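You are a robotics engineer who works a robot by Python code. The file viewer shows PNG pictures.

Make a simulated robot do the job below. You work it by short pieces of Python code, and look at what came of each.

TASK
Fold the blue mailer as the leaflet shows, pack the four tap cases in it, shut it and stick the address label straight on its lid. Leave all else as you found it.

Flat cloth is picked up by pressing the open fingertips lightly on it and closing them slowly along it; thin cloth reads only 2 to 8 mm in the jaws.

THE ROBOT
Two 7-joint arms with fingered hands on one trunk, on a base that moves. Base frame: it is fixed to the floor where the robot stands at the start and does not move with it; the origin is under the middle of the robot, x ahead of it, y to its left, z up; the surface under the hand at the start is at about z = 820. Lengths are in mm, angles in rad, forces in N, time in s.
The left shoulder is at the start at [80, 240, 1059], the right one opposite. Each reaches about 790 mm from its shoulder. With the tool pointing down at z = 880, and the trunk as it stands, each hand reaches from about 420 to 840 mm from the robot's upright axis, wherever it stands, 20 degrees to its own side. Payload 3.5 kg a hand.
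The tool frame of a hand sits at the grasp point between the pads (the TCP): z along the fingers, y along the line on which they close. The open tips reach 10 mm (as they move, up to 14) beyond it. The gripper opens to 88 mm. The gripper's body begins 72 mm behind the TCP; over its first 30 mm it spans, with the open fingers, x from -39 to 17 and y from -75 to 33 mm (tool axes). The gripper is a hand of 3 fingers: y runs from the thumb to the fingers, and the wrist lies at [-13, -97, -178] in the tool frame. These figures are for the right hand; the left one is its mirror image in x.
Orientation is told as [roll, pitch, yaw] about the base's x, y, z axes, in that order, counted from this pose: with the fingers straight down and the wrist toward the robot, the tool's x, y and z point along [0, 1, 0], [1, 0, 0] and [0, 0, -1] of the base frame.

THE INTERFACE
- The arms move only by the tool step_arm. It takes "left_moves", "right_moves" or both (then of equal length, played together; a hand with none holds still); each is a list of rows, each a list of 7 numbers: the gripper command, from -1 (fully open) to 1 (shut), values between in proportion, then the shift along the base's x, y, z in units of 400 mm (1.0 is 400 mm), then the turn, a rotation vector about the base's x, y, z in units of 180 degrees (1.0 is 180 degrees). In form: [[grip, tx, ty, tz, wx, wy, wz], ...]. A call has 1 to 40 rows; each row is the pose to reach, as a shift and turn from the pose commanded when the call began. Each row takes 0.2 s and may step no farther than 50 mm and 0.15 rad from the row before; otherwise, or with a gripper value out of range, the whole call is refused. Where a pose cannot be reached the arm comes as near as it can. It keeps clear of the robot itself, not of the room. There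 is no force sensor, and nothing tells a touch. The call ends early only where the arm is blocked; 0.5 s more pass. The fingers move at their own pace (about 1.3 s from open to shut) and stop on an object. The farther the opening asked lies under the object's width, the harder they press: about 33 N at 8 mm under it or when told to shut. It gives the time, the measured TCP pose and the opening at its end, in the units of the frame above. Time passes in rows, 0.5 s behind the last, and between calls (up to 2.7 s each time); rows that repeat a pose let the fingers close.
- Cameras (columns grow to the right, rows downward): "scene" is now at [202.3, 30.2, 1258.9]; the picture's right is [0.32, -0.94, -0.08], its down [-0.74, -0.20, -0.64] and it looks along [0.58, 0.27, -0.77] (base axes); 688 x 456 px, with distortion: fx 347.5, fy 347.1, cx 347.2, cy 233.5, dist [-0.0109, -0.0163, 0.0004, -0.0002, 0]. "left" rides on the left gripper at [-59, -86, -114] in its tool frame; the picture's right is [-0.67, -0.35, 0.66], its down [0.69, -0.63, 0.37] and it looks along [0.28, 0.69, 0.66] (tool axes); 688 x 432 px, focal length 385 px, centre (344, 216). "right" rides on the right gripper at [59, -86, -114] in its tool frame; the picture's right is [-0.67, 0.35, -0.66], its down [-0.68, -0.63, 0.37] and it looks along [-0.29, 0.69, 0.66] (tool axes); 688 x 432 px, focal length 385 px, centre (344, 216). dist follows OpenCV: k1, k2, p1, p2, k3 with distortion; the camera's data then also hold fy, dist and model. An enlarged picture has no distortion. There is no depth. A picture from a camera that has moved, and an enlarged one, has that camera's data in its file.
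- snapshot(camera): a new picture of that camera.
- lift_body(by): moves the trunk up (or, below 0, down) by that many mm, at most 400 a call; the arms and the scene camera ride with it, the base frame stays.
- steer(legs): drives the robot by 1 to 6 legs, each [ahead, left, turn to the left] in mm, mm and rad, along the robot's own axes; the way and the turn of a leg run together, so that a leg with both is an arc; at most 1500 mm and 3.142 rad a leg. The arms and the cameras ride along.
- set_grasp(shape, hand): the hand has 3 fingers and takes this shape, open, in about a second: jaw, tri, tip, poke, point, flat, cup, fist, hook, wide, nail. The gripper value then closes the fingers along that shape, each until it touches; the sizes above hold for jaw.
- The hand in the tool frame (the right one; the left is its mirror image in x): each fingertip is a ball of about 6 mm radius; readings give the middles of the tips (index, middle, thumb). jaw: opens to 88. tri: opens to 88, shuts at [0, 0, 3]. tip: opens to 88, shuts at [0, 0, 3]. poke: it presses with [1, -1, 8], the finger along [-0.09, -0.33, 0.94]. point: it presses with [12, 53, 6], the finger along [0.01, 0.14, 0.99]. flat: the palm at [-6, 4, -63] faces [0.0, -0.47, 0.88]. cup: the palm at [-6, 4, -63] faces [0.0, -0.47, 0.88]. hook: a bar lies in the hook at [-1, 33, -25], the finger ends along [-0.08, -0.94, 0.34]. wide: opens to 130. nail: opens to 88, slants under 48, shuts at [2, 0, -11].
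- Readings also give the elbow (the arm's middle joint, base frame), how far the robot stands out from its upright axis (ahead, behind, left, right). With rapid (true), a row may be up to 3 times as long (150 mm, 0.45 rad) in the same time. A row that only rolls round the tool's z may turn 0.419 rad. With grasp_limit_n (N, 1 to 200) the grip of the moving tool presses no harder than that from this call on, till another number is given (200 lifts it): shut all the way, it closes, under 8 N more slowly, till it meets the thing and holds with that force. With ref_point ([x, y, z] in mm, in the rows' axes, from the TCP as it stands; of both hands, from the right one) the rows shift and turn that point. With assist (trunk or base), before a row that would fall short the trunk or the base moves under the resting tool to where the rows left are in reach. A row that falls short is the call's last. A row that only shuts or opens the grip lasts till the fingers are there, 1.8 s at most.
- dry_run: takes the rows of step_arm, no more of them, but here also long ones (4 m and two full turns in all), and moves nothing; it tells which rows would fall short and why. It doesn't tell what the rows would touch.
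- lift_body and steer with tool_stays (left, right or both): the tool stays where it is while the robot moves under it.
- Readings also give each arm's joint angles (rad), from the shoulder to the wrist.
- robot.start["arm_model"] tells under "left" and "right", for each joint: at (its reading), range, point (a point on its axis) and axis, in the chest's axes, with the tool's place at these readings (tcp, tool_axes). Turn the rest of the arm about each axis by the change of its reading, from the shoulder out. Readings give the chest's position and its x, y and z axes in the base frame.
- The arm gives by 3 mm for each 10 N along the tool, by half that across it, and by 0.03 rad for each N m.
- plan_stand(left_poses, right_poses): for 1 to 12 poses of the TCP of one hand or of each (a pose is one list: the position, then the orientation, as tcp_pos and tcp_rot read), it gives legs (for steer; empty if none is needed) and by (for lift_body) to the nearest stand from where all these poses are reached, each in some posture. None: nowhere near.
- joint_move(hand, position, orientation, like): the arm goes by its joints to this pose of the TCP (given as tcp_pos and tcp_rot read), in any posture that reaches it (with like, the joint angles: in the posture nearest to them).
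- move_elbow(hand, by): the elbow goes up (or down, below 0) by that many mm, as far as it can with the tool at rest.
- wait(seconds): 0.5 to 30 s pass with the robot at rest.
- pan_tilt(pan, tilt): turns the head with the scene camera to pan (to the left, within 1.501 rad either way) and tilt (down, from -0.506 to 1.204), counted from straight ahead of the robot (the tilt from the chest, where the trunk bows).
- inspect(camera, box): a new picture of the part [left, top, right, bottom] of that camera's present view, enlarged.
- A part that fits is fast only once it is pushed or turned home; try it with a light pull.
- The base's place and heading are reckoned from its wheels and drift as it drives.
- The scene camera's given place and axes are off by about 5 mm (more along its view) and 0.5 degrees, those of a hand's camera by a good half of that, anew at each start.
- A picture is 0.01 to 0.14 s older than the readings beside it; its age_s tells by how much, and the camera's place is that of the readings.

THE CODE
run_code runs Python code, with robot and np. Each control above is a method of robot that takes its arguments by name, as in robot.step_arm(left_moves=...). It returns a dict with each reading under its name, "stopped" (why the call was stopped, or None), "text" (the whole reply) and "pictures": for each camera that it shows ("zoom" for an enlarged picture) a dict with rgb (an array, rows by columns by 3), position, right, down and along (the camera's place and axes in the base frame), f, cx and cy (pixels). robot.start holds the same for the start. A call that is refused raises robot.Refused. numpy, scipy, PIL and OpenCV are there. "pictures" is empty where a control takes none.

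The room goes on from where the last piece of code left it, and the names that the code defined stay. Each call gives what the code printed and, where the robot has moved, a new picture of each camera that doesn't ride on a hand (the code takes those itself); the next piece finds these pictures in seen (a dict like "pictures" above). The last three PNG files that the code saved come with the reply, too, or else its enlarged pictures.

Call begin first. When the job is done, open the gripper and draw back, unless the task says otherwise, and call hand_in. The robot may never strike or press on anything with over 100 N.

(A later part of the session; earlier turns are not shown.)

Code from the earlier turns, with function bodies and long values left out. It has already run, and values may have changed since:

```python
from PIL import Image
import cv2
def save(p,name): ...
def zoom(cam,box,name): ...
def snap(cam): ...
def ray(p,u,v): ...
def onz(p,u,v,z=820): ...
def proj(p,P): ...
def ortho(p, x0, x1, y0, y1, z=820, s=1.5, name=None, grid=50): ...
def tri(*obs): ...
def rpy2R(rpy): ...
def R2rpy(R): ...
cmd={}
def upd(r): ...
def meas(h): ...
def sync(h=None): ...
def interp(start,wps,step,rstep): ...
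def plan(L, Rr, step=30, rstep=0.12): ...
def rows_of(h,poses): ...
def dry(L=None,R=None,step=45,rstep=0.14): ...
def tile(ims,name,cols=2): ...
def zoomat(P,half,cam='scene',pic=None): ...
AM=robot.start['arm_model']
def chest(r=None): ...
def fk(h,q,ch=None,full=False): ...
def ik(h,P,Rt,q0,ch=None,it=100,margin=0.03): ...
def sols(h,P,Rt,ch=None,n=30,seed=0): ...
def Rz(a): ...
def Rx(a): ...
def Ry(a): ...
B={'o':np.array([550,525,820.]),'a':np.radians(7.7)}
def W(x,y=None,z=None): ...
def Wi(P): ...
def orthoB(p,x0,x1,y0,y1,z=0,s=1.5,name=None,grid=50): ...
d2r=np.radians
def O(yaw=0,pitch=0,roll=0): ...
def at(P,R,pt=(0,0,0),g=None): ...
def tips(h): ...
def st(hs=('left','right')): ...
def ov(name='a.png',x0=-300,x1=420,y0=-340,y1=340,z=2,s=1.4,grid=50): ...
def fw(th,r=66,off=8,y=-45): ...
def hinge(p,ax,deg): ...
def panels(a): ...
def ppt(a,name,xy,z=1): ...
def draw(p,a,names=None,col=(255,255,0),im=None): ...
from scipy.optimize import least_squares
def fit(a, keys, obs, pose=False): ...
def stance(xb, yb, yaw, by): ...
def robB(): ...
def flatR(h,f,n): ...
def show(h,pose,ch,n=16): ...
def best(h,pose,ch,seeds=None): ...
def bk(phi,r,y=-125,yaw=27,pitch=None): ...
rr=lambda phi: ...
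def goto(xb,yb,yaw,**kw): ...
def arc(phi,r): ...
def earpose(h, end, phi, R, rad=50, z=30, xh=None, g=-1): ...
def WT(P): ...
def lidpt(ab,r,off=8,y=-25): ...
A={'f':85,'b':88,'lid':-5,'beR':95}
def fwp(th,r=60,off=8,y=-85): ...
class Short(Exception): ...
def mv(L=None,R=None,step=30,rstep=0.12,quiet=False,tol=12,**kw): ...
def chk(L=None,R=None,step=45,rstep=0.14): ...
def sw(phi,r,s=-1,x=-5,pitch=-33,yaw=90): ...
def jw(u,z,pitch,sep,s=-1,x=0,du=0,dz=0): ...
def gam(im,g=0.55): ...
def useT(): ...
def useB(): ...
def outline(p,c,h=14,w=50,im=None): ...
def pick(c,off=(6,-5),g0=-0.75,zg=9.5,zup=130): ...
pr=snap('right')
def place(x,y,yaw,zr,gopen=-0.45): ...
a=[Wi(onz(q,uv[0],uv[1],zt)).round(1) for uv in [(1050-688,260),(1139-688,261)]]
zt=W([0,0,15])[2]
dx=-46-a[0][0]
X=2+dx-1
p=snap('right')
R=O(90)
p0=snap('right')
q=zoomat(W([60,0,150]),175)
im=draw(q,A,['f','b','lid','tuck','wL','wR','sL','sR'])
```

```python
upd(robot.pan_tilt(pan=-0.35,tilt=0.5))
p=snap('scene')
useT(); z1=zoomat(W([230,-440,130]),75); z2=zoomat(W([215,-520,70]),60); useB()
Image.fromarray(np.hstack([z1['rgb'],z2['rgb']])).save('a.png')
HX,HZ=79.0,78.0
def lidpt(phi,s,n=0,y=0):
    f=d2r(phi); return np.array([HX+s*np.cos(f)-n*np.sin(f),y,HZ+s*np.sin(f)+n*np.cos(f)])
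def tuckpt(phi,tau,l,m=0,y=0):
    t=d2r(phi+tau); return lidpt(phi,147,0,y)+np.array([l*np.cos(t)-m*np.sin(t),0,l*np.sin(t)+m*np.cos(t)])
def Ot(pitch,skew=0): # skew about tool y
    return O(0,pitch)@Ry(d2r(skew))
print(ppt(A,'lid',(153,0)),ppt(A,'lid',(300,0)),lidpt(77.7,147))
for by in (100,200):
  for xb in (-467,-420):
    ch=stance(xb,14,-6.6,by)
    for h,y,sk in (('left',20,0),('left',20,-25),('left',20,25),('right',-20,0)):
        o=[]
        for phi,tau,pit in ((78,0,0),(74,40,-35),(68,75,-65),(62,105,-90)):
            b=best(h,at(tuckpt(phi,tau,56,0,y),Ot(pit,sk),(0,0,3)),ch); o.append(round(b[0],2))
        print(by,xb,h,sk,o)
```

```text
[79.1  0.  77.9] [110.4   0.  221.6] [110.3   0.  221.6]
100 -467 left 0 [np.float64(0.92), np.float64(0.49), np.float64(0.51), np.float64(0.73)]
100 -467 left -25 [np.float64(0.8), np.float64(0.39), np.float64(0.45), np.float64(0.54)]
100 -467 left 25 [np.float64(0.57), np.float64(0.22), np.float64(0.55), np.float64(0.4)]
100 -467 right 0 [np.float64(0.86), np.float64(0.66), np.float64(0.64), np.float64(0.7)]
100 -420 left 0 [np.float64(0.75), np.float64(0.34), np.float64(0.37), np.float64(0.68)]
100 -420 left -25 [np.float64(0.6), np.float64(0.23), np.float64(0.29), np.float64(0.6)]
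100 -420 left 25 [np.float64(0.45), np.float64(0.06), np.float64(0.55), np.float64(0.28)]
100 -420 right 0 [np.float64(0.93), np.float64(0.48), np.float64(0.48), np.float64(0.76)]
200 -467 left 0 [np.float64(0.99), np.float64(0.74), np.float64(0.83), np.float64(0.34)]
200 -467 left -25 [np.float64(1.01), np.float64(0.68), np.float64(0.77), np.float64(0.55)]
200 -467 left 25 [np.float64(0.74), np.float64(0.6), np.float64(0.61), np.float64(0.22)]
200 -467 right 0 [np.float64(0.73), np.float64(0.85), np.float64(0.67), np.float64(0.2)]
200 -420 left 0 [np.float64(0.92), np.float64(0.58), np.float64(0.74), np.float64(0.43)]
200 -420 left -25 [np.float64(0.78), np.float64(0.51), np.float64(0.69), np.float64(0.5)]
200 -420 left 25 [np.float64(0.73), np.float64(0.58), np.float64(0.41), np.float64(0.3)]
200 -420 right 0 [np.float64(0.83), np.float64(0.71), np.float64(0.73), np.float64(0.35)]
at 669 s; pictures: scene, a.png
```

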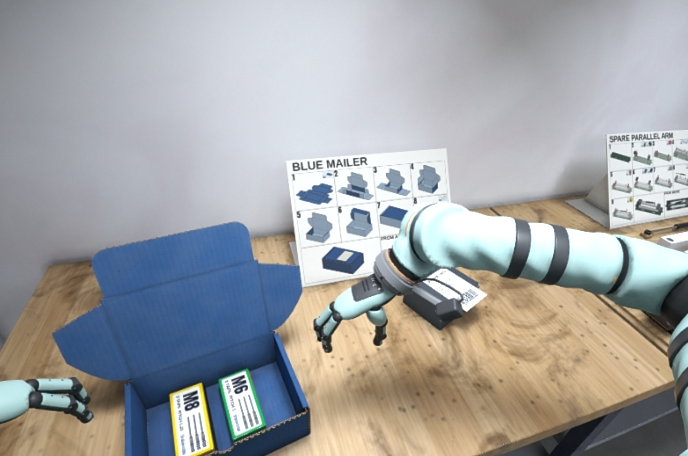

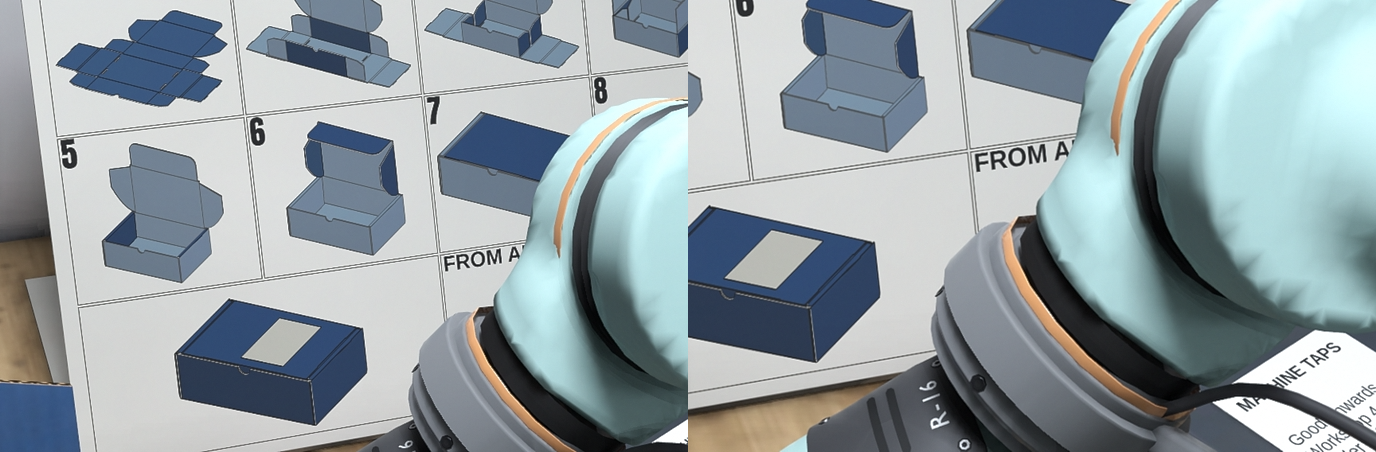

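```python
upd(robot.pan_tilt(pan=0.15,tilt=0.65))
r=upd(robot.set_grasp(shape='poke',hand='right')); cmd['right'][2]=-1; st(['right'])
Rs=[at([-20,-260,190],O(75,-25)),at([90,-260,190],O(80,-45))]
Ls=[at([-40,130,300],O(-40,-10),g=-0.3),at([40,50,340],O(-10,-5)),at(tuckpt(77.7,0,105,0,25),Ot(0),(0,0,3))]
chk(R=Rs); chk(L=Ls+[at(tuckpt(77.7,0,56,0,25),Ot(0),(0,0,3))])
mv(R=Rs); mv(L=Ls)
p=snap('right'); pl=snap('left')
tile([draw(p,A,['lid','tuck','wR']),draw(pl,A,['lid','tuck'])],'a.png',2)
```

```text
R B [ -58.4 -199.8  168.9] err [ 1.6  0.2 -1.1] rerr [0.1 0.  0.3] w 0.0 tips [[-57.3, -194.6, 165.5], [-51.9, -205.6, 207.6], [-67.6, -195.6, 200.0]] elbB [-288. -497.  345.] q [1.1, 1.28, -0.94, 2.03, 2.1, -1.16, -0.12]
R B [  91.2 -260.6  189.1] err [ 1.2 -0.6 -0.9] rerr [ 0.1 -0.1 -0.2] w 0.0 tips [[89.8, -258.7, 187.8], [93.5, -291.9, 214.7], [81.1, -285.4, 212.2]] elbB [-213. -399.  237.] q [0.98, 0.69, -0.28, 0.83, 2.78, -1.86, -0.87]
L B [131.9  24.2 328.3] err [-0.8 -0.8  1.1] rerr [ 0.1  0.1 -0. ] w 57.1 tips [[165.9, 18.5, 324.6], [166.9, 33.2, 325.1], [97.0, 24.2, 326.3]] elbB [-78. 285. 406.] q [1.65, 0.7, -0.93, 1.48, 1.7, -2.06, 1.81]
at 678 s; pictures: scene, a.png
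```

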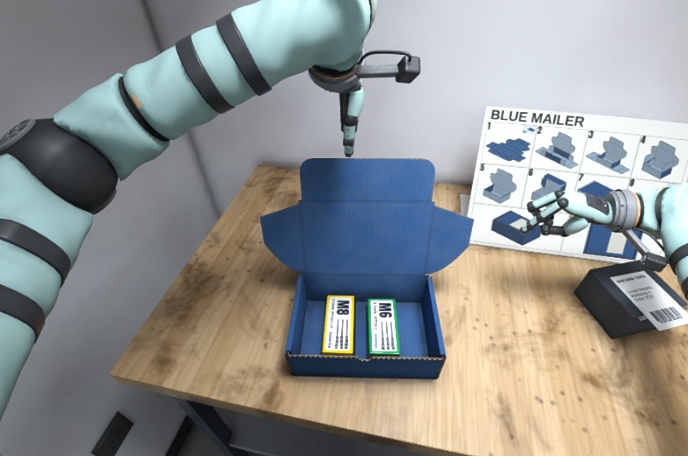

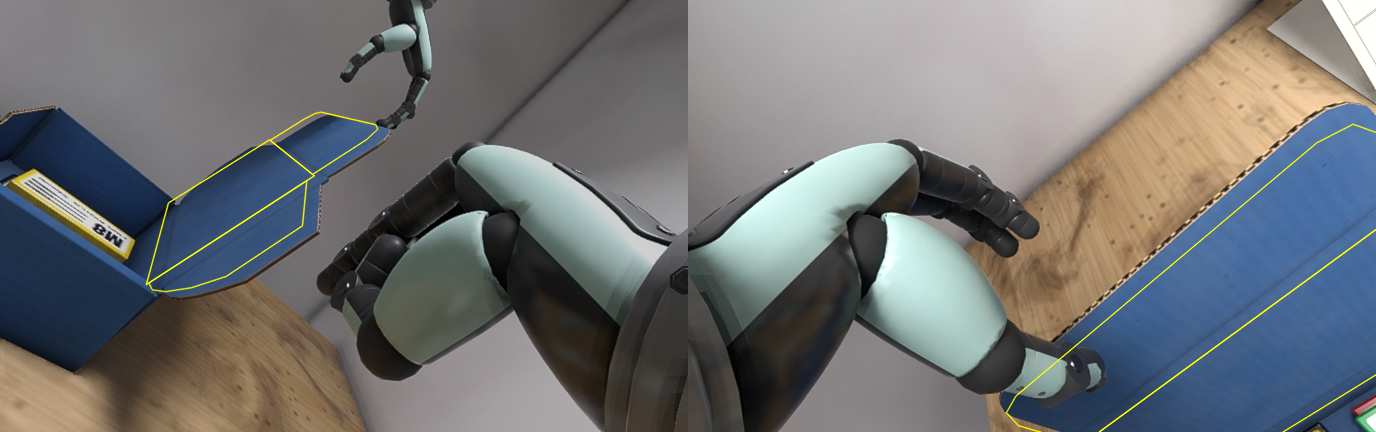

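```python
obsR=[('wR',(270,-176),(320,232)),('lid',(300,-108.5),(328,177)),('wR',(155,-108.5),(156,293)),('floor',(76,-119),(76,370))]
def f(v): return np.concatenate([proj(p,W(ppt(A,n,xy)+v))[0]-uv for n,xy,uv in obsR])
s=least_squares(f,[0,0,0.]); print('right',s.x,s.fun)
def dl(pic,P0,P1,uv):
    a,b=proj(pic,W(np.array([P0,P1]))); t=(b-a)/np.linalg.norm(b-a); return (np.array(uv)-a)@[-t[1],t[0]]
def f(v):
    d=np.array([v[0],0,v[1]])
    return [dl(pl,ppt(A,'tuck',(371,-60))+d,ppt(A,'tuck',(371,20))+d,uv) for uv in((387,325),(622,118))]+[dl(pl,ppt(A,'tuck',(300,-60))+d,ppt(A,'tuck',(300,20))+d,uv) for uv in((472,362),(687,208))]
s=least_squares(f,[0,0.]); print('left',s.x,s.fun)
```

```text
right [ 7.7 -6.7  4.9] [-1.1 -0.7 -0.8  2.6  5.  -5.  -2.8  3.3]
left [8.3 0.7] [-1.5  1.2  3.3 -2.8]
at 678 s; pictures: none, as the robot has not moved
```

```python
DL=np.array([8,0,0.]); DR=np.array([8,-3,1.])
def holdL(phi,tau,pit,l=54,g=None,y=25): return at(tuckpt(phi,tau,l,0,y)+DL,Ot(pit),(0,0,3),g)
def holdR(phi,tau,pit,l=54,g=None,y=-25): return at(tuckpt(phi,tau,l,0,y)+DR,Ot(pit),(0,0,3),g)
mv(L=[holdL(77.7,0,3,85),holdL(77.7,0,5,54)],step=15)
mv(L=[(None,None,0.3),(None,None,0.7),(None,None,1)],grasp_limit_n=25); upd(robot.wait(seconds=0.6)); st(['left'])
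def look2(names=('lid','tuck','wR','wL'),half=190):
    global pr,pl,q
    pr=snap('right'); pl=snap('left'); q=zoomat(W([60,0,160]),half)
    tile([pr['rgb'],pl['rgb'],q['rgb'],draw(q,A,names)],'a.png',2)
look2()
```

```text
L B [130.2  24.1 277.9] err [ 0.1 -0.9  0.5] rerr [ 0.3 -0.1 -0.2] w 57.1 tips [[163.7, 18.3, 271.4], [164.8, 33.0, 271.9], [95.2, 24.2, 278.8]] elbB [-78. 285. 381.] q [1.57, 0.68, -0.95, 1.46, 1.69, -2.02, 1.79]
L B [130.1  24.  278. ] err [ 0.1 -1.   0.6] rerr [ 0.2 -0.2 -0. ] w 6.6 tips [[136.2, 20.1, 276.0], [137.1, 32.2, 275.8], [127.6, 23.0, 278.5]] elbB [-79. 282. 379.] q [1.57, 0.68, -0.95, 1.47, 1.69, -2.02, 1.79]
L B [130.1  24.  278. ] err [ 0.1 -1.   0.6] rerr [ 0.2 -0.2 -0. ] w 6.5 tips [[136.2, 20.1, 276.0], [137.1, 32.2, 275.8], [127.6, 23.0, 278.5]] elbB [-79. 282. 379.] q [1.57, 0.68, -0.95, 1.47, 1.69, -2.02, 1.79]
at 683 s; pictures: scene, a.png
```

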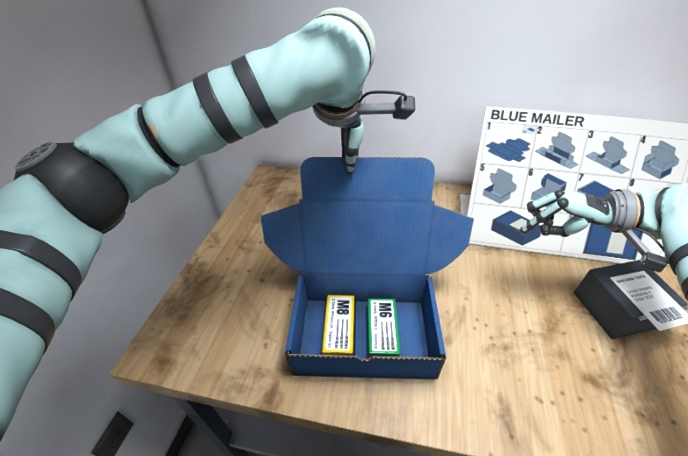

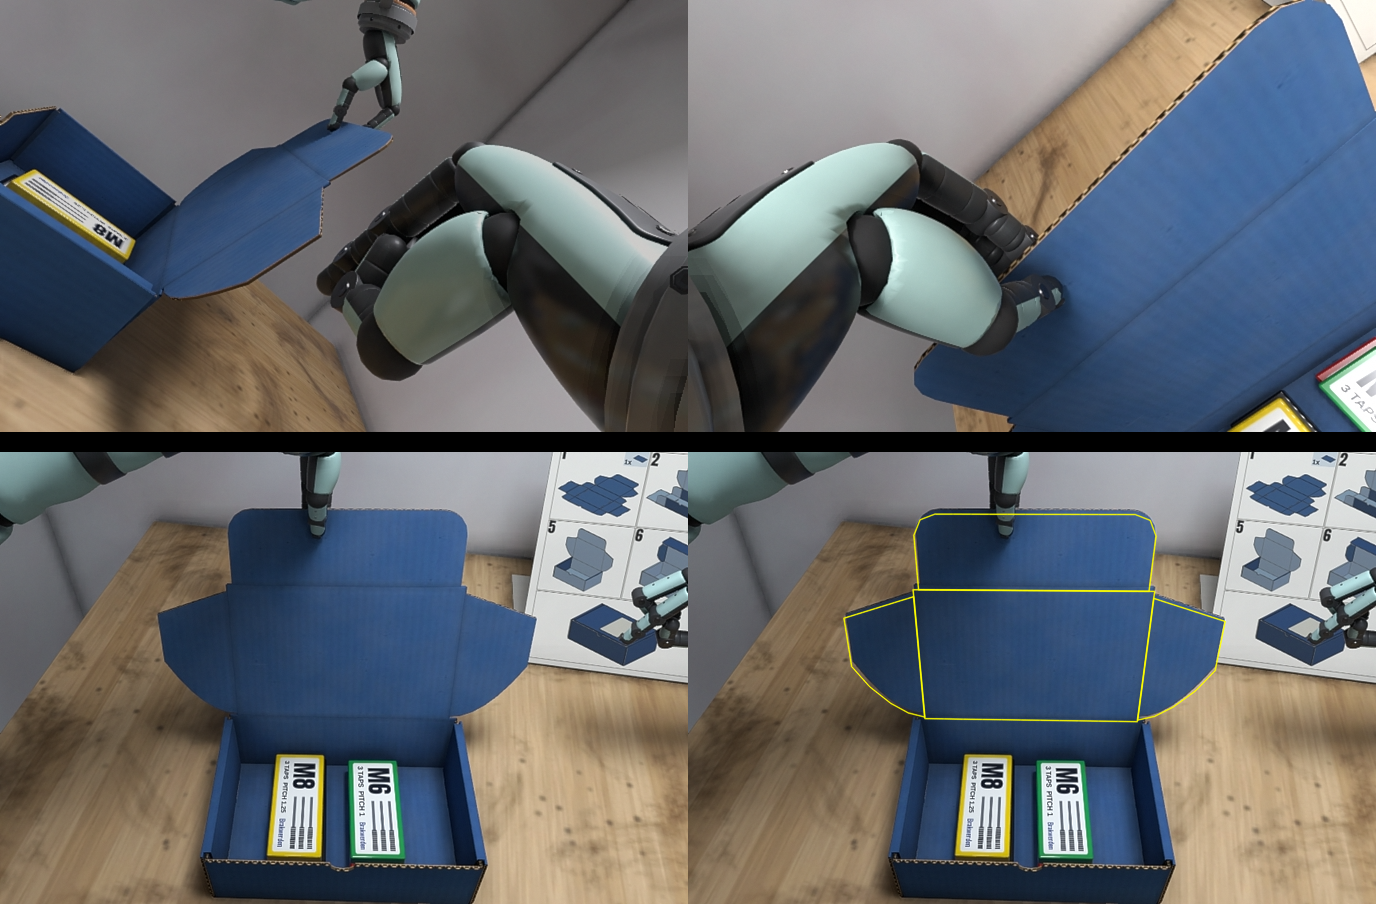

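```python
path=[(77.7,0,-5),(77.5,8,-15),(77,18,-25),(75,30,-33),(72,45,-42)]
chk(L=[holdL(*a) for a in path+[(68,70,-56),(63,90,-66),(60,105,-72)]])
mv(L=[holdL(*a) for a in path],step=8,rstep=0.06)
A.update(lid=72-87.7,tuck=45); look2()
```

```text
L B [105.   23.8 274.2] err [-0.9 -1.2  6.1] rerr [-0.1 -0.3 -0.1] w 6.5 tips [[112.7, 19.2, 277.6], [112.6, 34.0, 277.4], [103.5, 23.2, 274.0]] elbB [-90. 325. 325.] q [1.36, 0.75, -1.15, 2.06, 0.76, -2.07, 2.22]
at 687 s; pictures: scene, a.png
```

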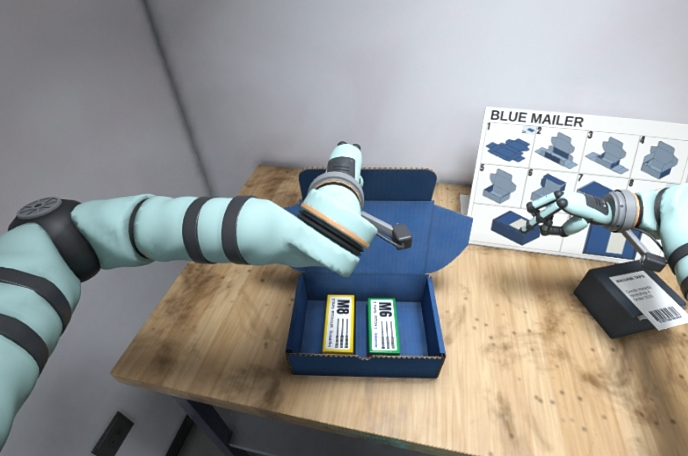

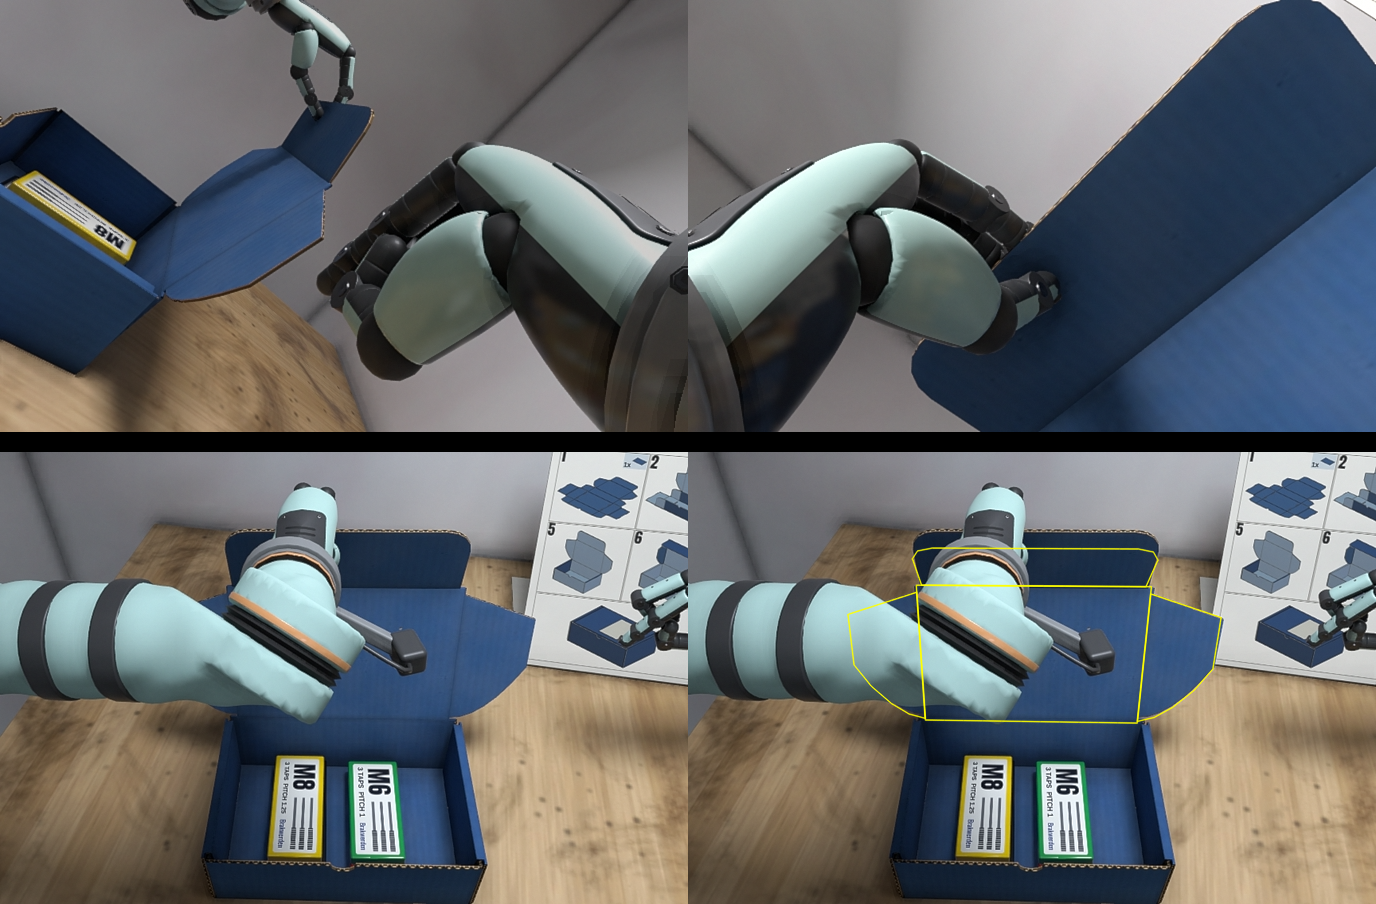

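```python
def fitR(pic,obs,keys,D=np.array([7.7,-6.7,4.9])):
    def f(v):
        a=dict(A); a.update(zip(keys,v))
        return np.concatenate([proj(pic,W(ppt(a,n,xy)+D))[0]-uv for n,xy,uv in obs])
    s=least_squares(f,[A.get(k,0) for k in keys]); print(dict(zip(keys,s.x.round(1))),s.fun); return dict(zip(keys,s.x))
z=robot.inspect(camera='right',box=[140,60,420,310])['pictures']['zoom']
save(z,'b.png')
print(fitR(pr,[('lid',(300,-108.5),(331,186)),('tuck',(366,-97),(372,109)),('wR',(270,-176),(324,237))],['lid','tuck']))
print(RD['left'] if 'RD' in globals() else '')
```

```text
{'lid': np.float64(-11.5), 'tuck': np.float64(27.7)} [-1.4 -0.2 -1.5  1.9 -2.8  1.2]
{'lid': np.float64(-11.473038581783452), 'tuck': np.float64(27.737210855224863)}
at 687 s; pictures: b.png
```

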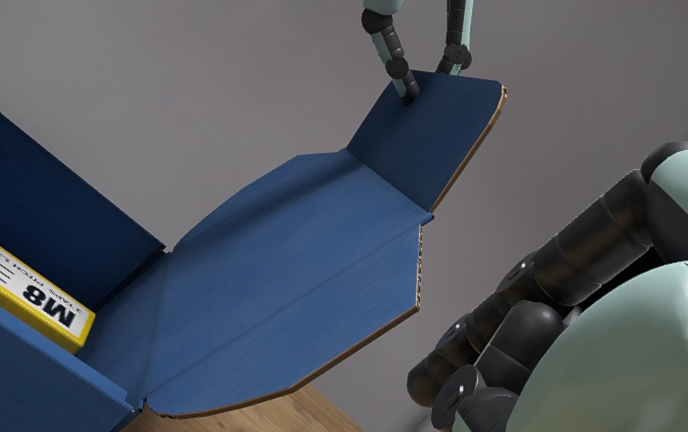

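```python
r=upd(robot.wait(seconds=2)); st(['left']); print(r['text'])
print(AM['left']['range'])
```

```text
L B [105.2  24.5 274. ] err [-0.7 -0.5  5.9] rerr [-0.  -0.3 -0. ] w 6.3 tips [[112.9, 19.9, 277.4], [113.5, 33.5, 276.8], [103.8, 23.9, 273.8]] elbB [-90. 325. 325.] q [1.36, 0.75, -1.15, 2.06, 0.75, -2.08, 2.22]
clock: 688.9
left_tcp_pos: [581.2, 458.1, 1095.7]
left_tcp_rot: [0.0, -0.738, 0.324]
left_width: 6.3
left_shape: jaw
left_fingertips: [[-4.6, 8.0, 2.7], [9.0, 8.0, 3.5], [-0.6, -1.2, -0.8]]
left_joint angles: [1.358, 0.754, -1.15, 2.059, 0.754, -2.075, 2.22]
left_elbow: [300.3, 681.0, 1146.6]
right_tcp_pos: [659.3, 183.0, 1010.4]
right_tcp_rot: [0.0, -0.786, 1.715]
right_width: 0.0
right_shape: poke
right_fingertips: [[1.7, 0.2, 2.0], [-7.9, -3.3, -39.6], [5.5, -2.1, -34.9]]
right_joint angles: [0.988, 0.686, -0.278, 0.817, 2.777, -1.862, -0.873]
right_elbow: [413.8, -41.9, 1060.1]
trunk travel left (down, up): [-254.0, 201.0]
robot x, y, heading: [42.4, 265.5, 0.21]
stands out: [644.0, 253.0, 411.0, 461.0]
chest position: [48.9, 265.3, 1180.3]
chest axes: [[0.9729, 0.2045, -0.1082], [-0.2056, 0.9786, 0.0009], [0.1061, 0.0214, 0.9941]]
head pan, tilt: [0.152, 0.649]
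[[-1.15192, 2.96706], [-0.40143, 2.56563], [-2.56563, 2.56563], [0.03491, 2.51327], [-2.86234, 2.86234], [-2.86234, 2.86234], [-3.00197, 3.00197]]
at 689 s; pictures: scene
```

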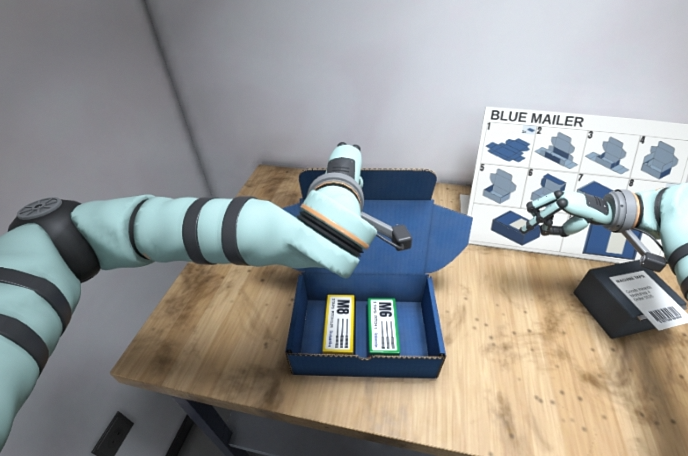

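```python
mv(L=[holdL(71,52,-45)],step=5,rstep=0.05)
mv(L=[holdL(70,60,-49)],step=5,rstep=0.05)
mv(L=[holdL(68,72,-55)],step=5,rstep=0.05)
A.update(lid=68-87.7,tuck=72); look2()
```

```text
L B [102.2  24.2 269.8] err [-1.1 -0.8  5.4] rerr [-0.1 -0.4 -0.1] w 6.6 tips [[108.4, 19.5, 273.2], [109.9, 31.3, 273.7], [100.0, 23.3, 268.5]] elbB [-88. 329. 314.] q [1.34, 0.75, -1.18, 2.08, 0.67, -2.08, 2.24]
L B [ 99.7  24.6 263. ] err [-0.6 -0.4  3.5] rerr [-0.3 -0.1 -0.3] w 5.3 tips [[105.8, 19.5, 266.2], [105.4, 32.7, 267.1], [97.9, 22.9, 260.4]] elbB [-93. 325. 309.] q [1.31, 0.74, -1.22, 2.08, 0.57, -2.09, 2.27]
L B [ 97.2  24.2 254.5] err [-1.1 -0.8  3.8] rerr [-0.1 -0.1 -0.2] w 6.1 tips [[101.2, 19.8, 258.2], [101.9, 32.9, 259.0], [94.9, 22.4, 250.9]] elbB [-94. 326. 294.] q [1.3, 0.73, -1.29, 2.08, 0.43, -2.12, 2.34]
at 692 s; pictures: scene, a.png
```

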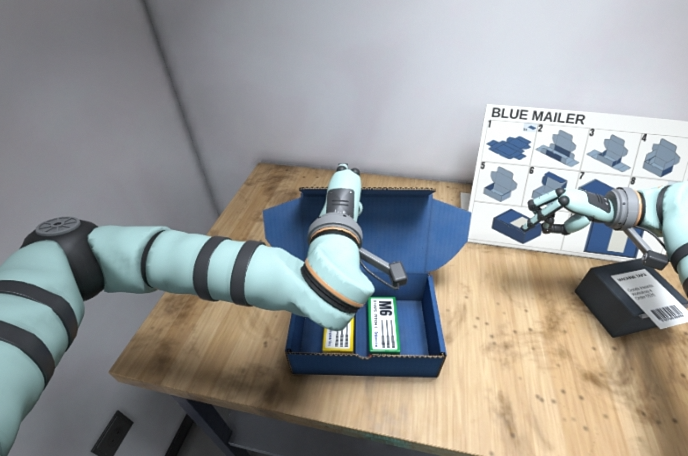

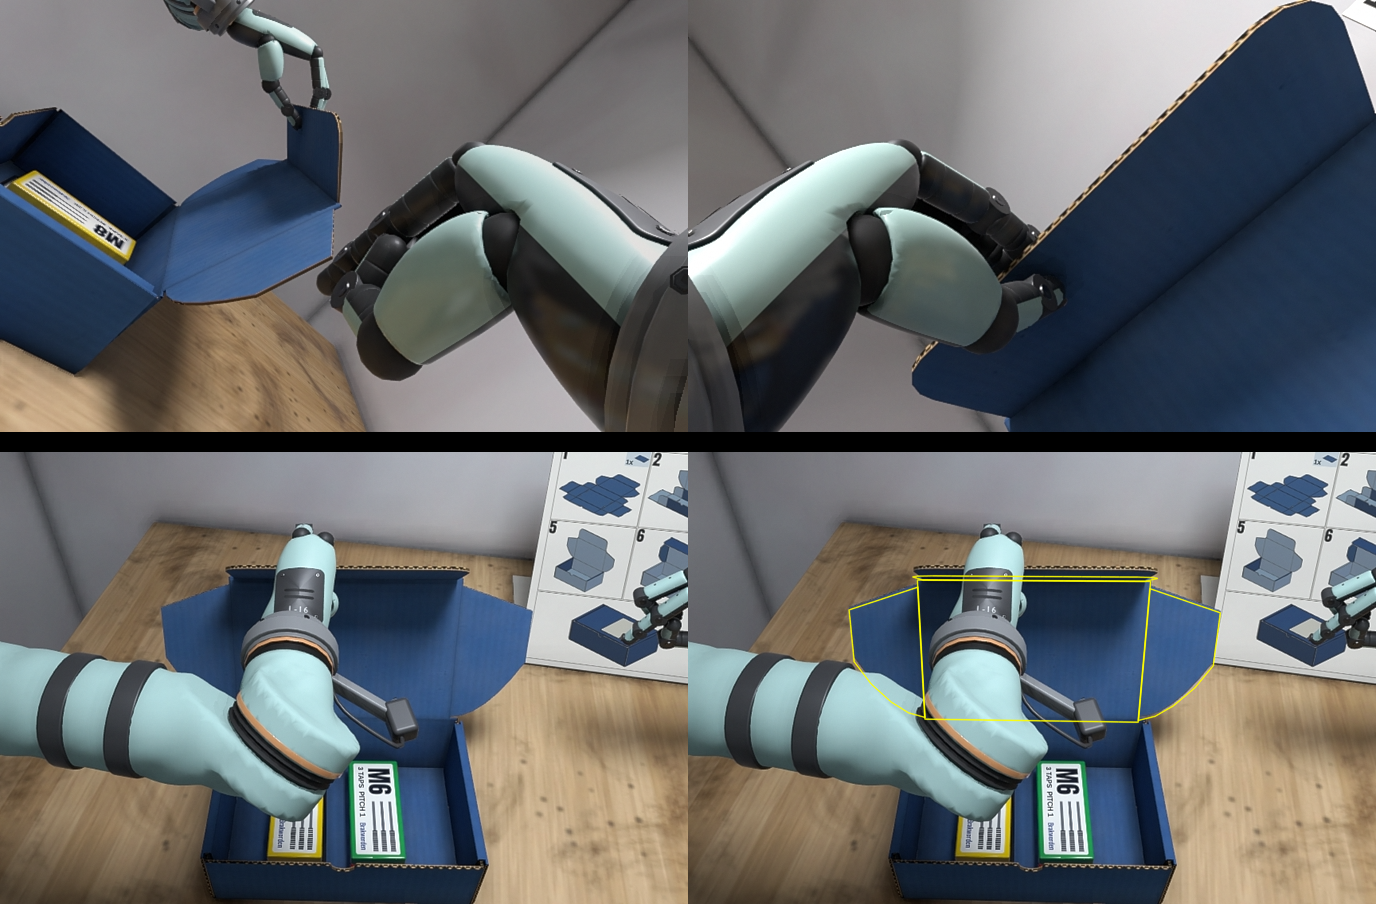

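```python
mv(L=[holdL(66,82,-60),holdL(64,92,-65)],step=6,rstep=0.05)
mv(L=[holdL(62,104,-70)],step=6,rstep=0.05)
A.update(lid=62-87.7,tuck=100); look2()
```

```text
L B [ 98.8  25.3 236.2] err [-0.6  0.3  2.8] rerr [-0.1 -0.3 -0.2] w 6.4 tips [[102.0, 20.7, 240.5], [102.3, 34.4, 241.0], [97.8, 24.3, 231.6]] elbB [-95. 320. 278.] q [1.25, 0.7, -1.42, 2.0, 0.18, -2.14, 2.45]
L B [ 99.8  24.  224.7] err [-1.  -1.   2.8] rerr [-0.1 -0.1 -0.1] w 5.6 tips [[102.4, 20.0, 229.7], [102.8, 33.2, 229.8], [99.1, 23.0, 220.0]] elbB [-101.  318.  268.] q [1.23, 0.67, -1.47, 1.94, 0.06, -2.16, 2.5]
at 694 s; pictures: scene, a.png
```

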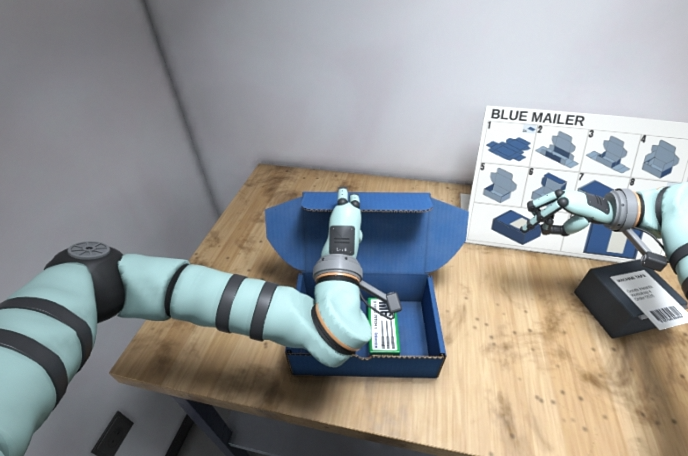

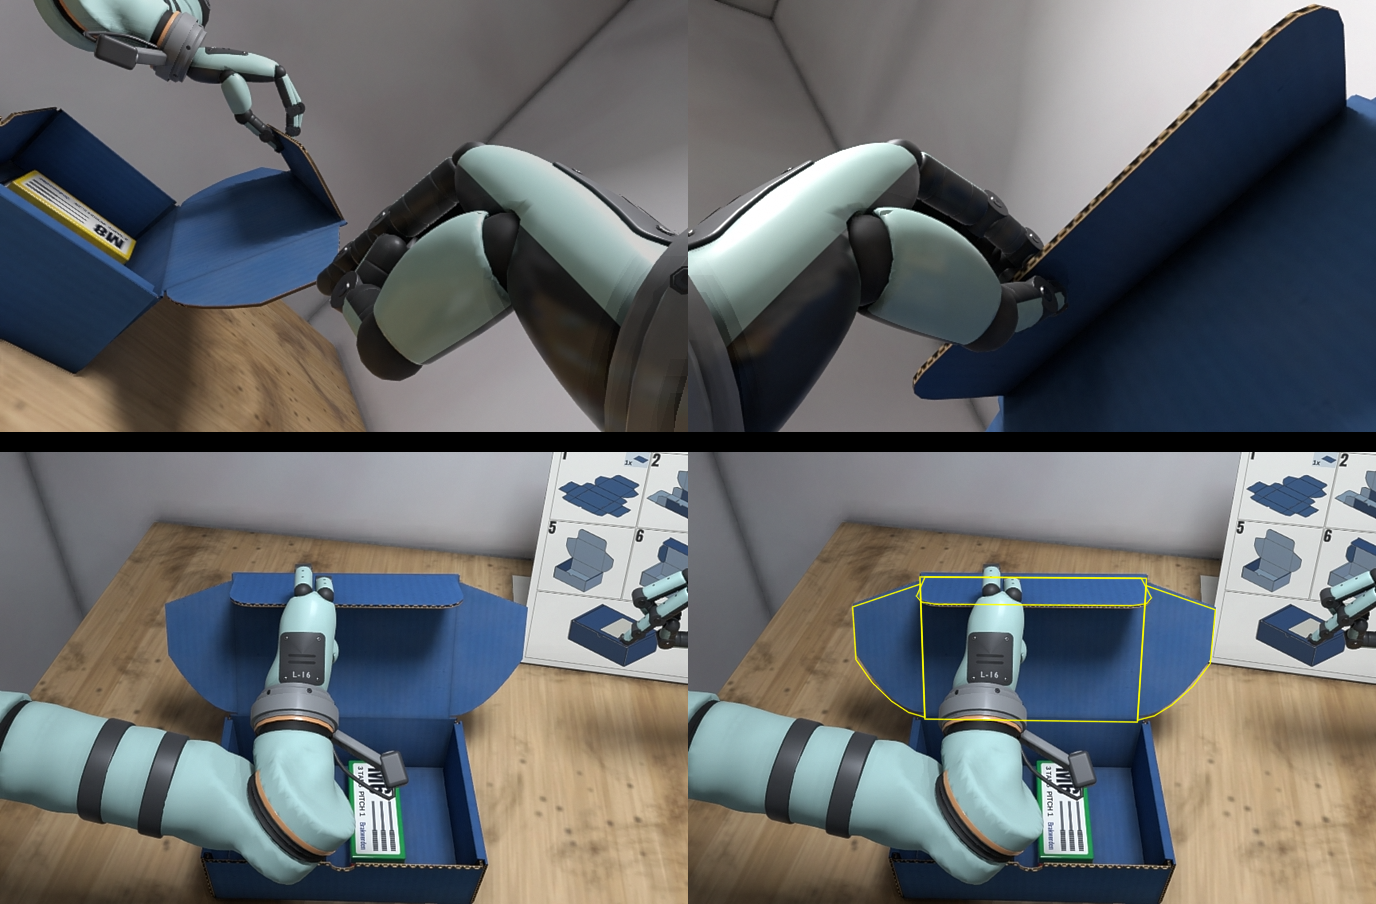

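```python
seq=[holdL(66,90,-66),holdL(72,78,-61),holdL(78,70,-58)]
seq2=[holdL(90,70,-66),holdL(103,70,-74)]
chk(L=seq+seq2)
mv(L=seq,step=8,rstep=0.06)
mv(L=seq2,step=12,rstep=0.06)
p0=snap('right')
mv(L=[(None,None,0.5),(None,None,-0.3)],grasp_limit_n=200); upd(robot.wait(seconds=0.8)); st(['left'])
A.update(lid=100-87.7,tuck=68); look2()
```

```text
L B [ 68.9  24.6 251.7] err [-0.3 -0.4 -0.3] rerr [-0.   0.2 -0.1] w 4.6 tips [[71.9, 20.8, 254.7], [73.2, 34.4, 254.2], [67.3, 23.6, 247.3]] elbB [-99. 324. 275.] q [1.22, 0.7, -1.28, 2.16, 0.37, -2.24, 2.34]
L B [ -3.6  23.4 230.1] err [-1.1 -1.6  1.5] rerr [ 0.2 -0.1 -0.3] w 4.2 tips [[-1.7, 19.6, 233.8], [-0.2, 33.1, 233.7], [-4.4, 23.2, 224.8]] elbB [-127.  317.  209.] q [1.04, 0.6, -1.46, 2.2, -0.06, -2.45, 2.4]
L B [ -2.7  23.8 229.1] err [-0.2 -1.2  0.5] rerr [ 0.2  0.1 -0.2] w 57.2 tips [[10.0, 18.8, 260.8], [9.7, 33.3, 260.7], [-9.4, 23.4, 194.1]] elbB [-127.  317.  209.] q [1.04, 0.6, -1.46, 2.2, -0.06, -2.45, 2.41]
L B [ -2.7  23.8 229.1] err [-0.2 -1.2  0.5] rerr [ 0.2  0.1 -0.2] w 57.6 tips [[10.0, 18.8, 260.8], [9.7, 33.3, 260.7], [-9.4, 23.4, 194.1]] elbB [-127.  317.  209.] q [1.04, 0.6, -1.46, 2.2, -0.06, -2.45, 2.41]
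at 700 s; pictures: scene, a.png
```

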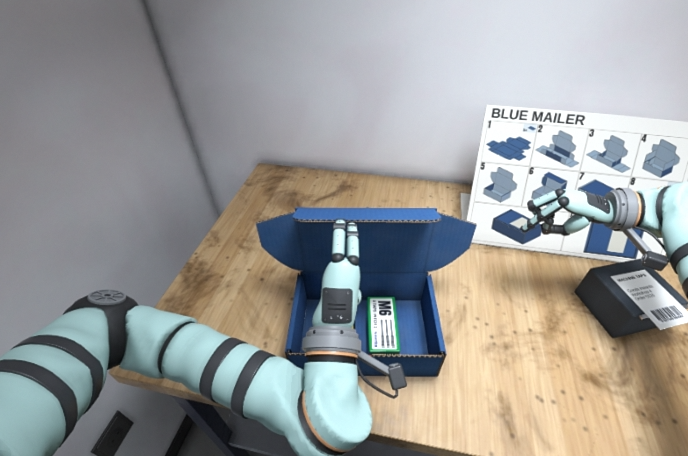

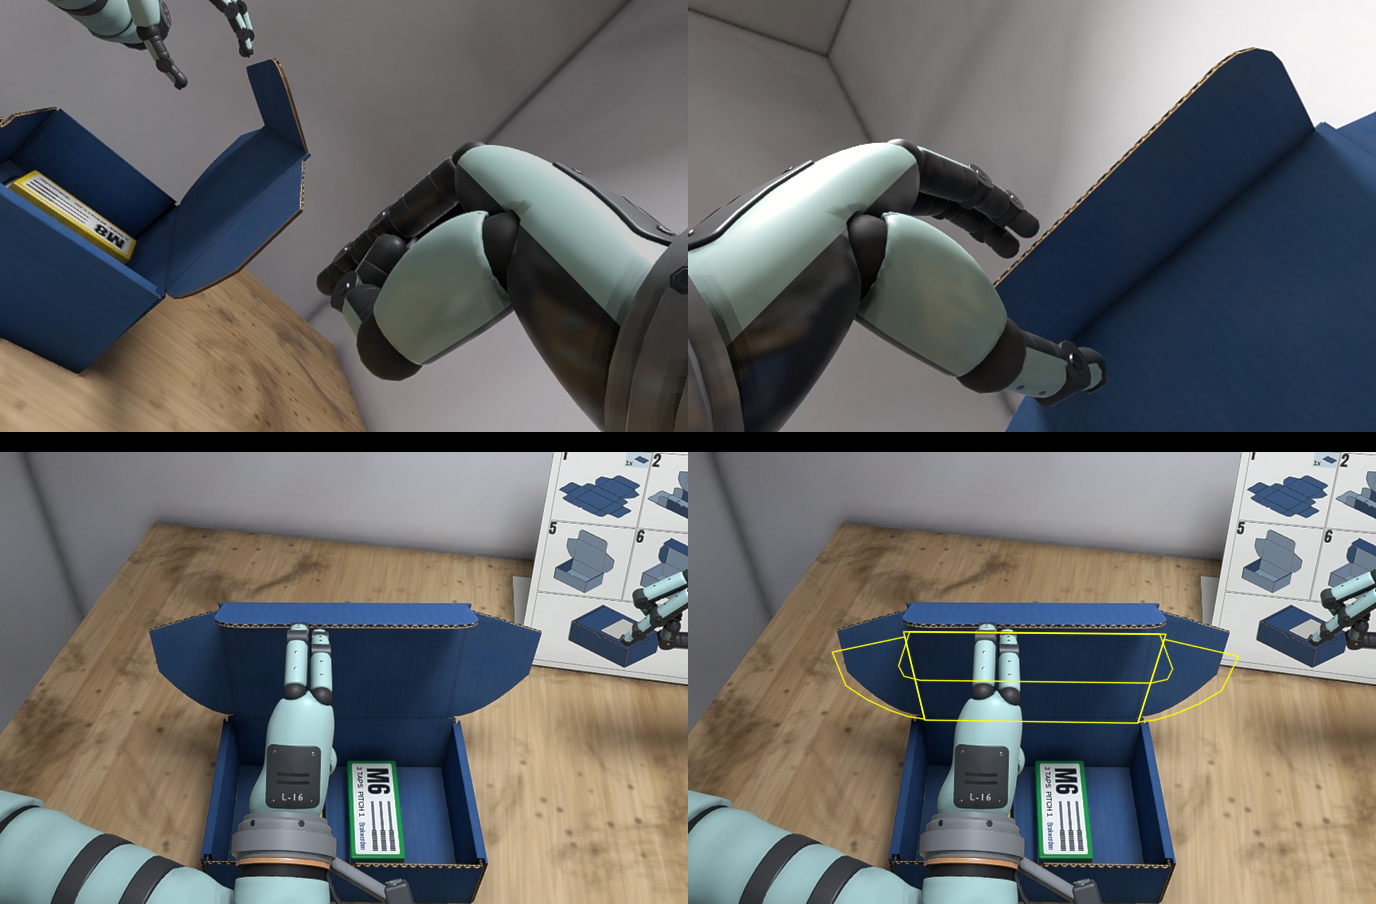

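```python
mv(L=[at([-50,90,250],O(-25,-55))])
A.update(fitR(pr,[('lid',(300,-108.5),(310,156)),('tuck',(366,-97),(281,62)),('wR',(270,-176),(301,211))],['lid','tuck']))
print(fitR(p0,[('lid',(300,-108.5),(310,156))],['lid']) if False else '')
look2()
tile([draw(q,A,['lid','tuck','wL','wR']),p0['rgb']],'a.png',2)
```

```text
L B [-27.9  58.7 239.5] err [ 22.1 -31.3 -10.5] rerr [-1.7 -8.8 11.9] w 57.3 tips [[-11.5, 49.3, 268.4], [-8.6, 63.5, 268.6], [-40.3, 61.6, 206.2]] elbB [-144.  394.  235.] q [0.97, 0.88, -1.38, 2.52, -0.09, -2.08, 2.19]
ODD ['left hand out of reach, approached as far as the arm can: row 3 (row 3: joint 4 at its end (1 is at the shoulder); short by 7.0 mm and 0.035 rad)']
Traceback (most recent call last):
  File "code140", line 2, in <module>
    mv(L=[at([-50,90,250],O(-25,-55))])
    ~~^^^^^^^^^^^^^^^^^^^^^^^^^^^^^^^^^
  File "code70", line 16, in mv
    raise Short()
Short
at 701 s; pictures: scene
```

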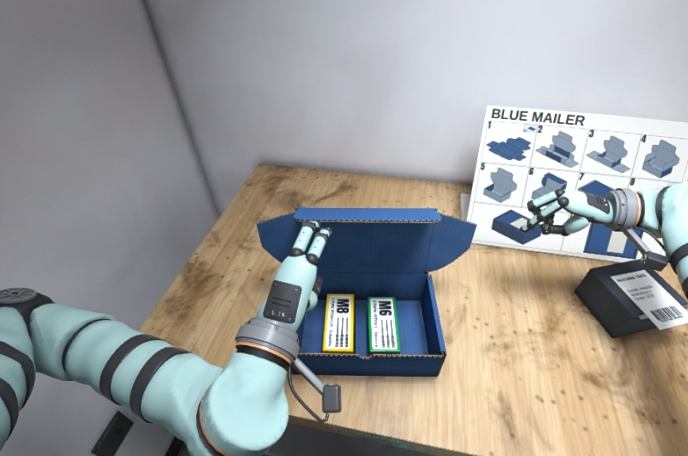

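```python
A.update(fitR(pr,[('lid',(300,-108.5),(310,156)),('tuck',(366,-97),(281,62)),('wR',(270,-176),(301,211))],['lid','tuck']))
def wax(phi,om,sg):
    f=d2r(phi);w=d2r(om); s=np.array([np.cos(f),0,np.sin(f)]); n=np.array([-np.sin(f),0,np.cos(f)]); e=np.array([0,sg,0.])
    return s,e*np.cos(w)+n*np.sin(w),-e*np.sin(w)+n*np.cos(w)
def wingpt(phi,om,sg,s_,d_,m_=0):
    s,d,m=wax(phi,om,sg); return lidpt(phi,s_,0,sg*108.5)+d*d_+m*m_
def wingR(phi,omh,sg,beta,out):
    s,d,m=wax(phi,omh,sg); y=m if out else -m; z=-(d*np.cos(d2r(beta))+s*np.sin(d2r(beta)))
    return Rz(B['a'])@np.c_[np.cross(y,z),y,z]
def wp(h,phi,om,omh,beta,out,s_=100,d_=53,g=None,m_=0):
    sg=1 if h=='left' else -1
    return at(wingpt(phi,om,sg,s_,d_,m_)+(DL if sg>0 else DR),wingR(phi,omh,sg,beta,out),(0,0,3),g)
seeds=[[1.1,0.7,-1.0,1.5,1.5,-1.5,1.2],[1.2,0.6,-0.6,1.2,2.4,-1.6,-1.0],[1.3,0.9,-0.3,0.9,2.5,-1.8,-1.6],[1.2,0.3,-1.5,1.7,0.6,-1.7,2.2]]
for xb,by in ((-467,100),(-410,100),(-410,200)):
  ch=stance(xb,5,0,by)
  for out in (1,0):
    for beta in (20,45,65):
        o=[]
        for om,omh in (((0,15),(40,50),(90,85),(120,105)) if out else ((0,0),(40,45),(80,55))):
            b=best('right',wp('right',87,om,omh,beta,out),ch,seeds); o.append(round(float(b[0]),2))
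        print(xb,by,'out' if out else 'in',beta,o)
Image.fromarray(np.hstack([p0['rgb'],pr['rgb']])).save('a.png')
```

```text
{'lid': np.float64(-0.5), 'tuck': np.float64(65.2)} [-0.3  0.2  0.2  0.7 -0.6 -0.5]
-467 100 out 20 [-1.0, 0.57, 0.31, 0.28]
-467 100 out 45 [0.61, 0.9, 0.44, 0.38]
-467 100 out 65 [0.49, 0.45, 0.66, 0.57]
-467 100 in 20 [0.87, 0.28, 0.23]
-467 100 in 45 [0.76, 0.33, 0.06]
-467 100 in 65 [0.72, 0.25, 0.17]
-410 100 out 20 [-1.0, 0.59, 0.11, 0.09]
-410 100 out 45 [0.91, 0.63, 0.21, 0.17]
-410 100 out 65 [0.76, 0.39, 0.42, 0.34]
-410 100 in 20 [0.63, 0.08, 0.06]
-410 100 in 45 [0.52, 0.12, 0.03]
-410 100 in 65 [0.47, 0.19, 0.09]
-410 200 out 20 [-1.0, 0.79, 0.49, 0.47]
-410 200 out 45 [0.48, 0.98, 0.52, 0.48]
-410 200 out 65 [0.42, 0.83, 0.7, 0.61]
-410 200 in 20 [0.75, 0.49, 0.2]
-410 200 in 45 [0.86, 0.33, 0.03]
-410 200 in 65 [0.77, 0.39, 0.08]
at 701 s; pictures: a.png
```

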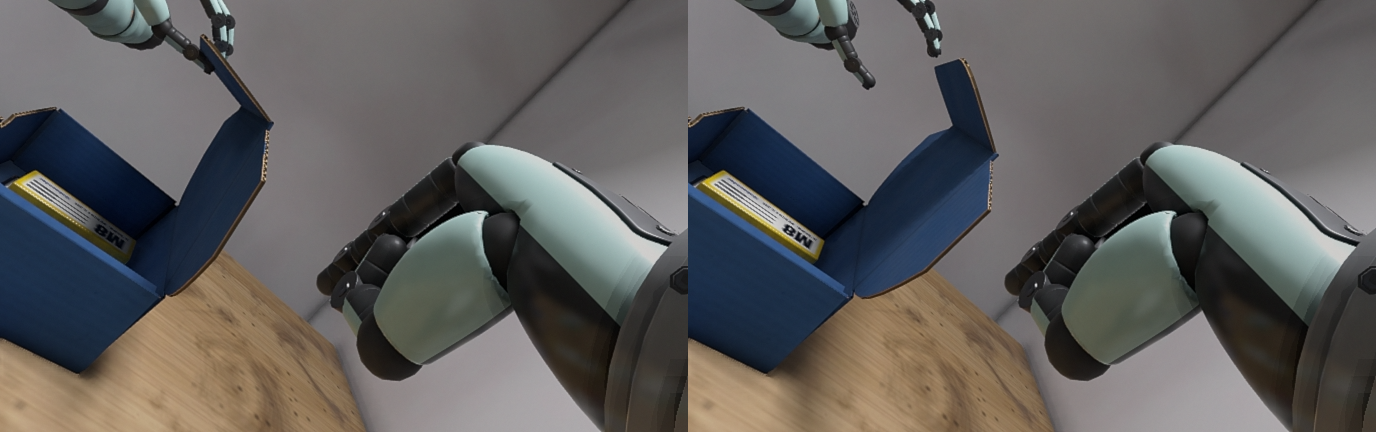

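```python
r=upd(robot.set_grasp(shape='jaw',hand='right')); cmd['right'][2]=-1
PH=87.2; BE=45
def wpre(h,back,omh=15,g=-0.3,phi=None,om=0):
    P,R,_=wp(h,phi or PH,om,omh,BE,1,s_=98); return (P-R[:,2]*back,R,g)
Ls=[at([-10,110,290],O(-40,-35),g=-0.3),at([30,190,290],O(-95,-10)),wpre('left',110),wpre('left',50)]
Rs=[at([70,-260,240],O(100,-25),g=-0.3),wpre('right',110),wpre('right',50)]
fold=[(0,15),(8,27),(20,38),(45,55),(70,75),(100,95)]
chk(L=Ls); chk(R=Rs)
mv(L=Ls); mv(R=Rs)
for h in ('left','right'):
    try:
        chk(**{h[0].upper():[wp(h,PH,om,omh,BE,1,s_=98) for om,omh in fold]+[wp(h,phi,98,95,BE,1,s_=98) for phi in (100,115,130)]}); print(h,'ok')
    except Short: pass
look2()
```

```text
left hand would fall short: row 1, 2, 3, 4, 5, 6, 7, 8, 9, 10, 11, 12, 13, 14, 15, 16, 17, 18, 19, 20, 21, 22 (row 1: joint 4 at its end (1 is at the shoulder); short by 14.0 mm and 0.122 rad; another posture of the arm reaches the last pose; with assist the robot looks for a place from which the rows are in reach)
left fingertips at the last pose, as now bent (base frame): [[478.0, 597.0, 1032.0], [483.0, 589.0, 1042.0], [537.0, 633.0, 1032.0]]
Traceback (most recent call last):
  File "code142", line 9, in <module>
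    chk(L=Ls); chk(R=Rs)
    ~~~^^^^^^
  File "code75", line 6, in chk
    if 'every row is in reach' not in r['text']: print(r['text'][:600]); raise Short()
                                                                         ^^^^^^^^^^^^^
Short
at 703 s; pictures: scene
```

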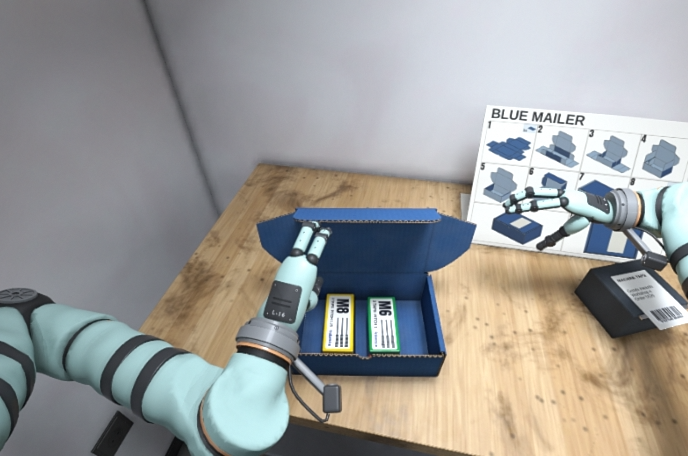

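```python
Ls=[at([-22,20,245],O(0,-60),g=-0.3),at([-10,10,320],O(0,-25)),at([20,60,335],O(-40,0)),at([40,190,290],O(-100,0)),wpre('left',110),wpre('left',50)]
chk(L=Ls); chk(R=Rs)
mv(L=Ls); mv(R=Rs)
for h in ('left','right'):
    try:
        chk(**{h[0].upper():[wp(h,PH,om,omh,BE,1,s_=98) for om,omh in fold]+[wp(h,phi,98,95,BE,1,s_=98) for phi in (100,115,130)]}); print(h,'ok')
    except Short: pass
look2()
```

```text
left hand would fall short: row 8, 9, 10, 11, 12, 13, 14, 15, 16, 17, 18, 19, 20, 21, 22, 23, 24, 25, 26, 27, 28, 29, 30, 31, 32, 33 (row 8: the arm would meet the robot's body; short by 5.0 mm and 0.07 rad; another posture of the arm reaches the last pose; with assist the robot looks for a place from which the rows are in reach)
left fingertips at the last pose, as now bent (base frame): [[478.0, 597.0, 1032.0], [483.0, 589.0, 1042.0], [537.0, 633.0, 1032.0]]
Traceback (most recent call last):
  File "code143", line 3, in <module>
    chk(L=Ls); chk(R=Rs)
    ~~~^^^^^^
  File "code75", line 6, in chk
    if 'every row is in reach' not in r['text']: print(r['text'][:600]); raise Short()
                                                                         ^^^^^^^^^^^^^
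Short
at 703 s; pictures: scene
```

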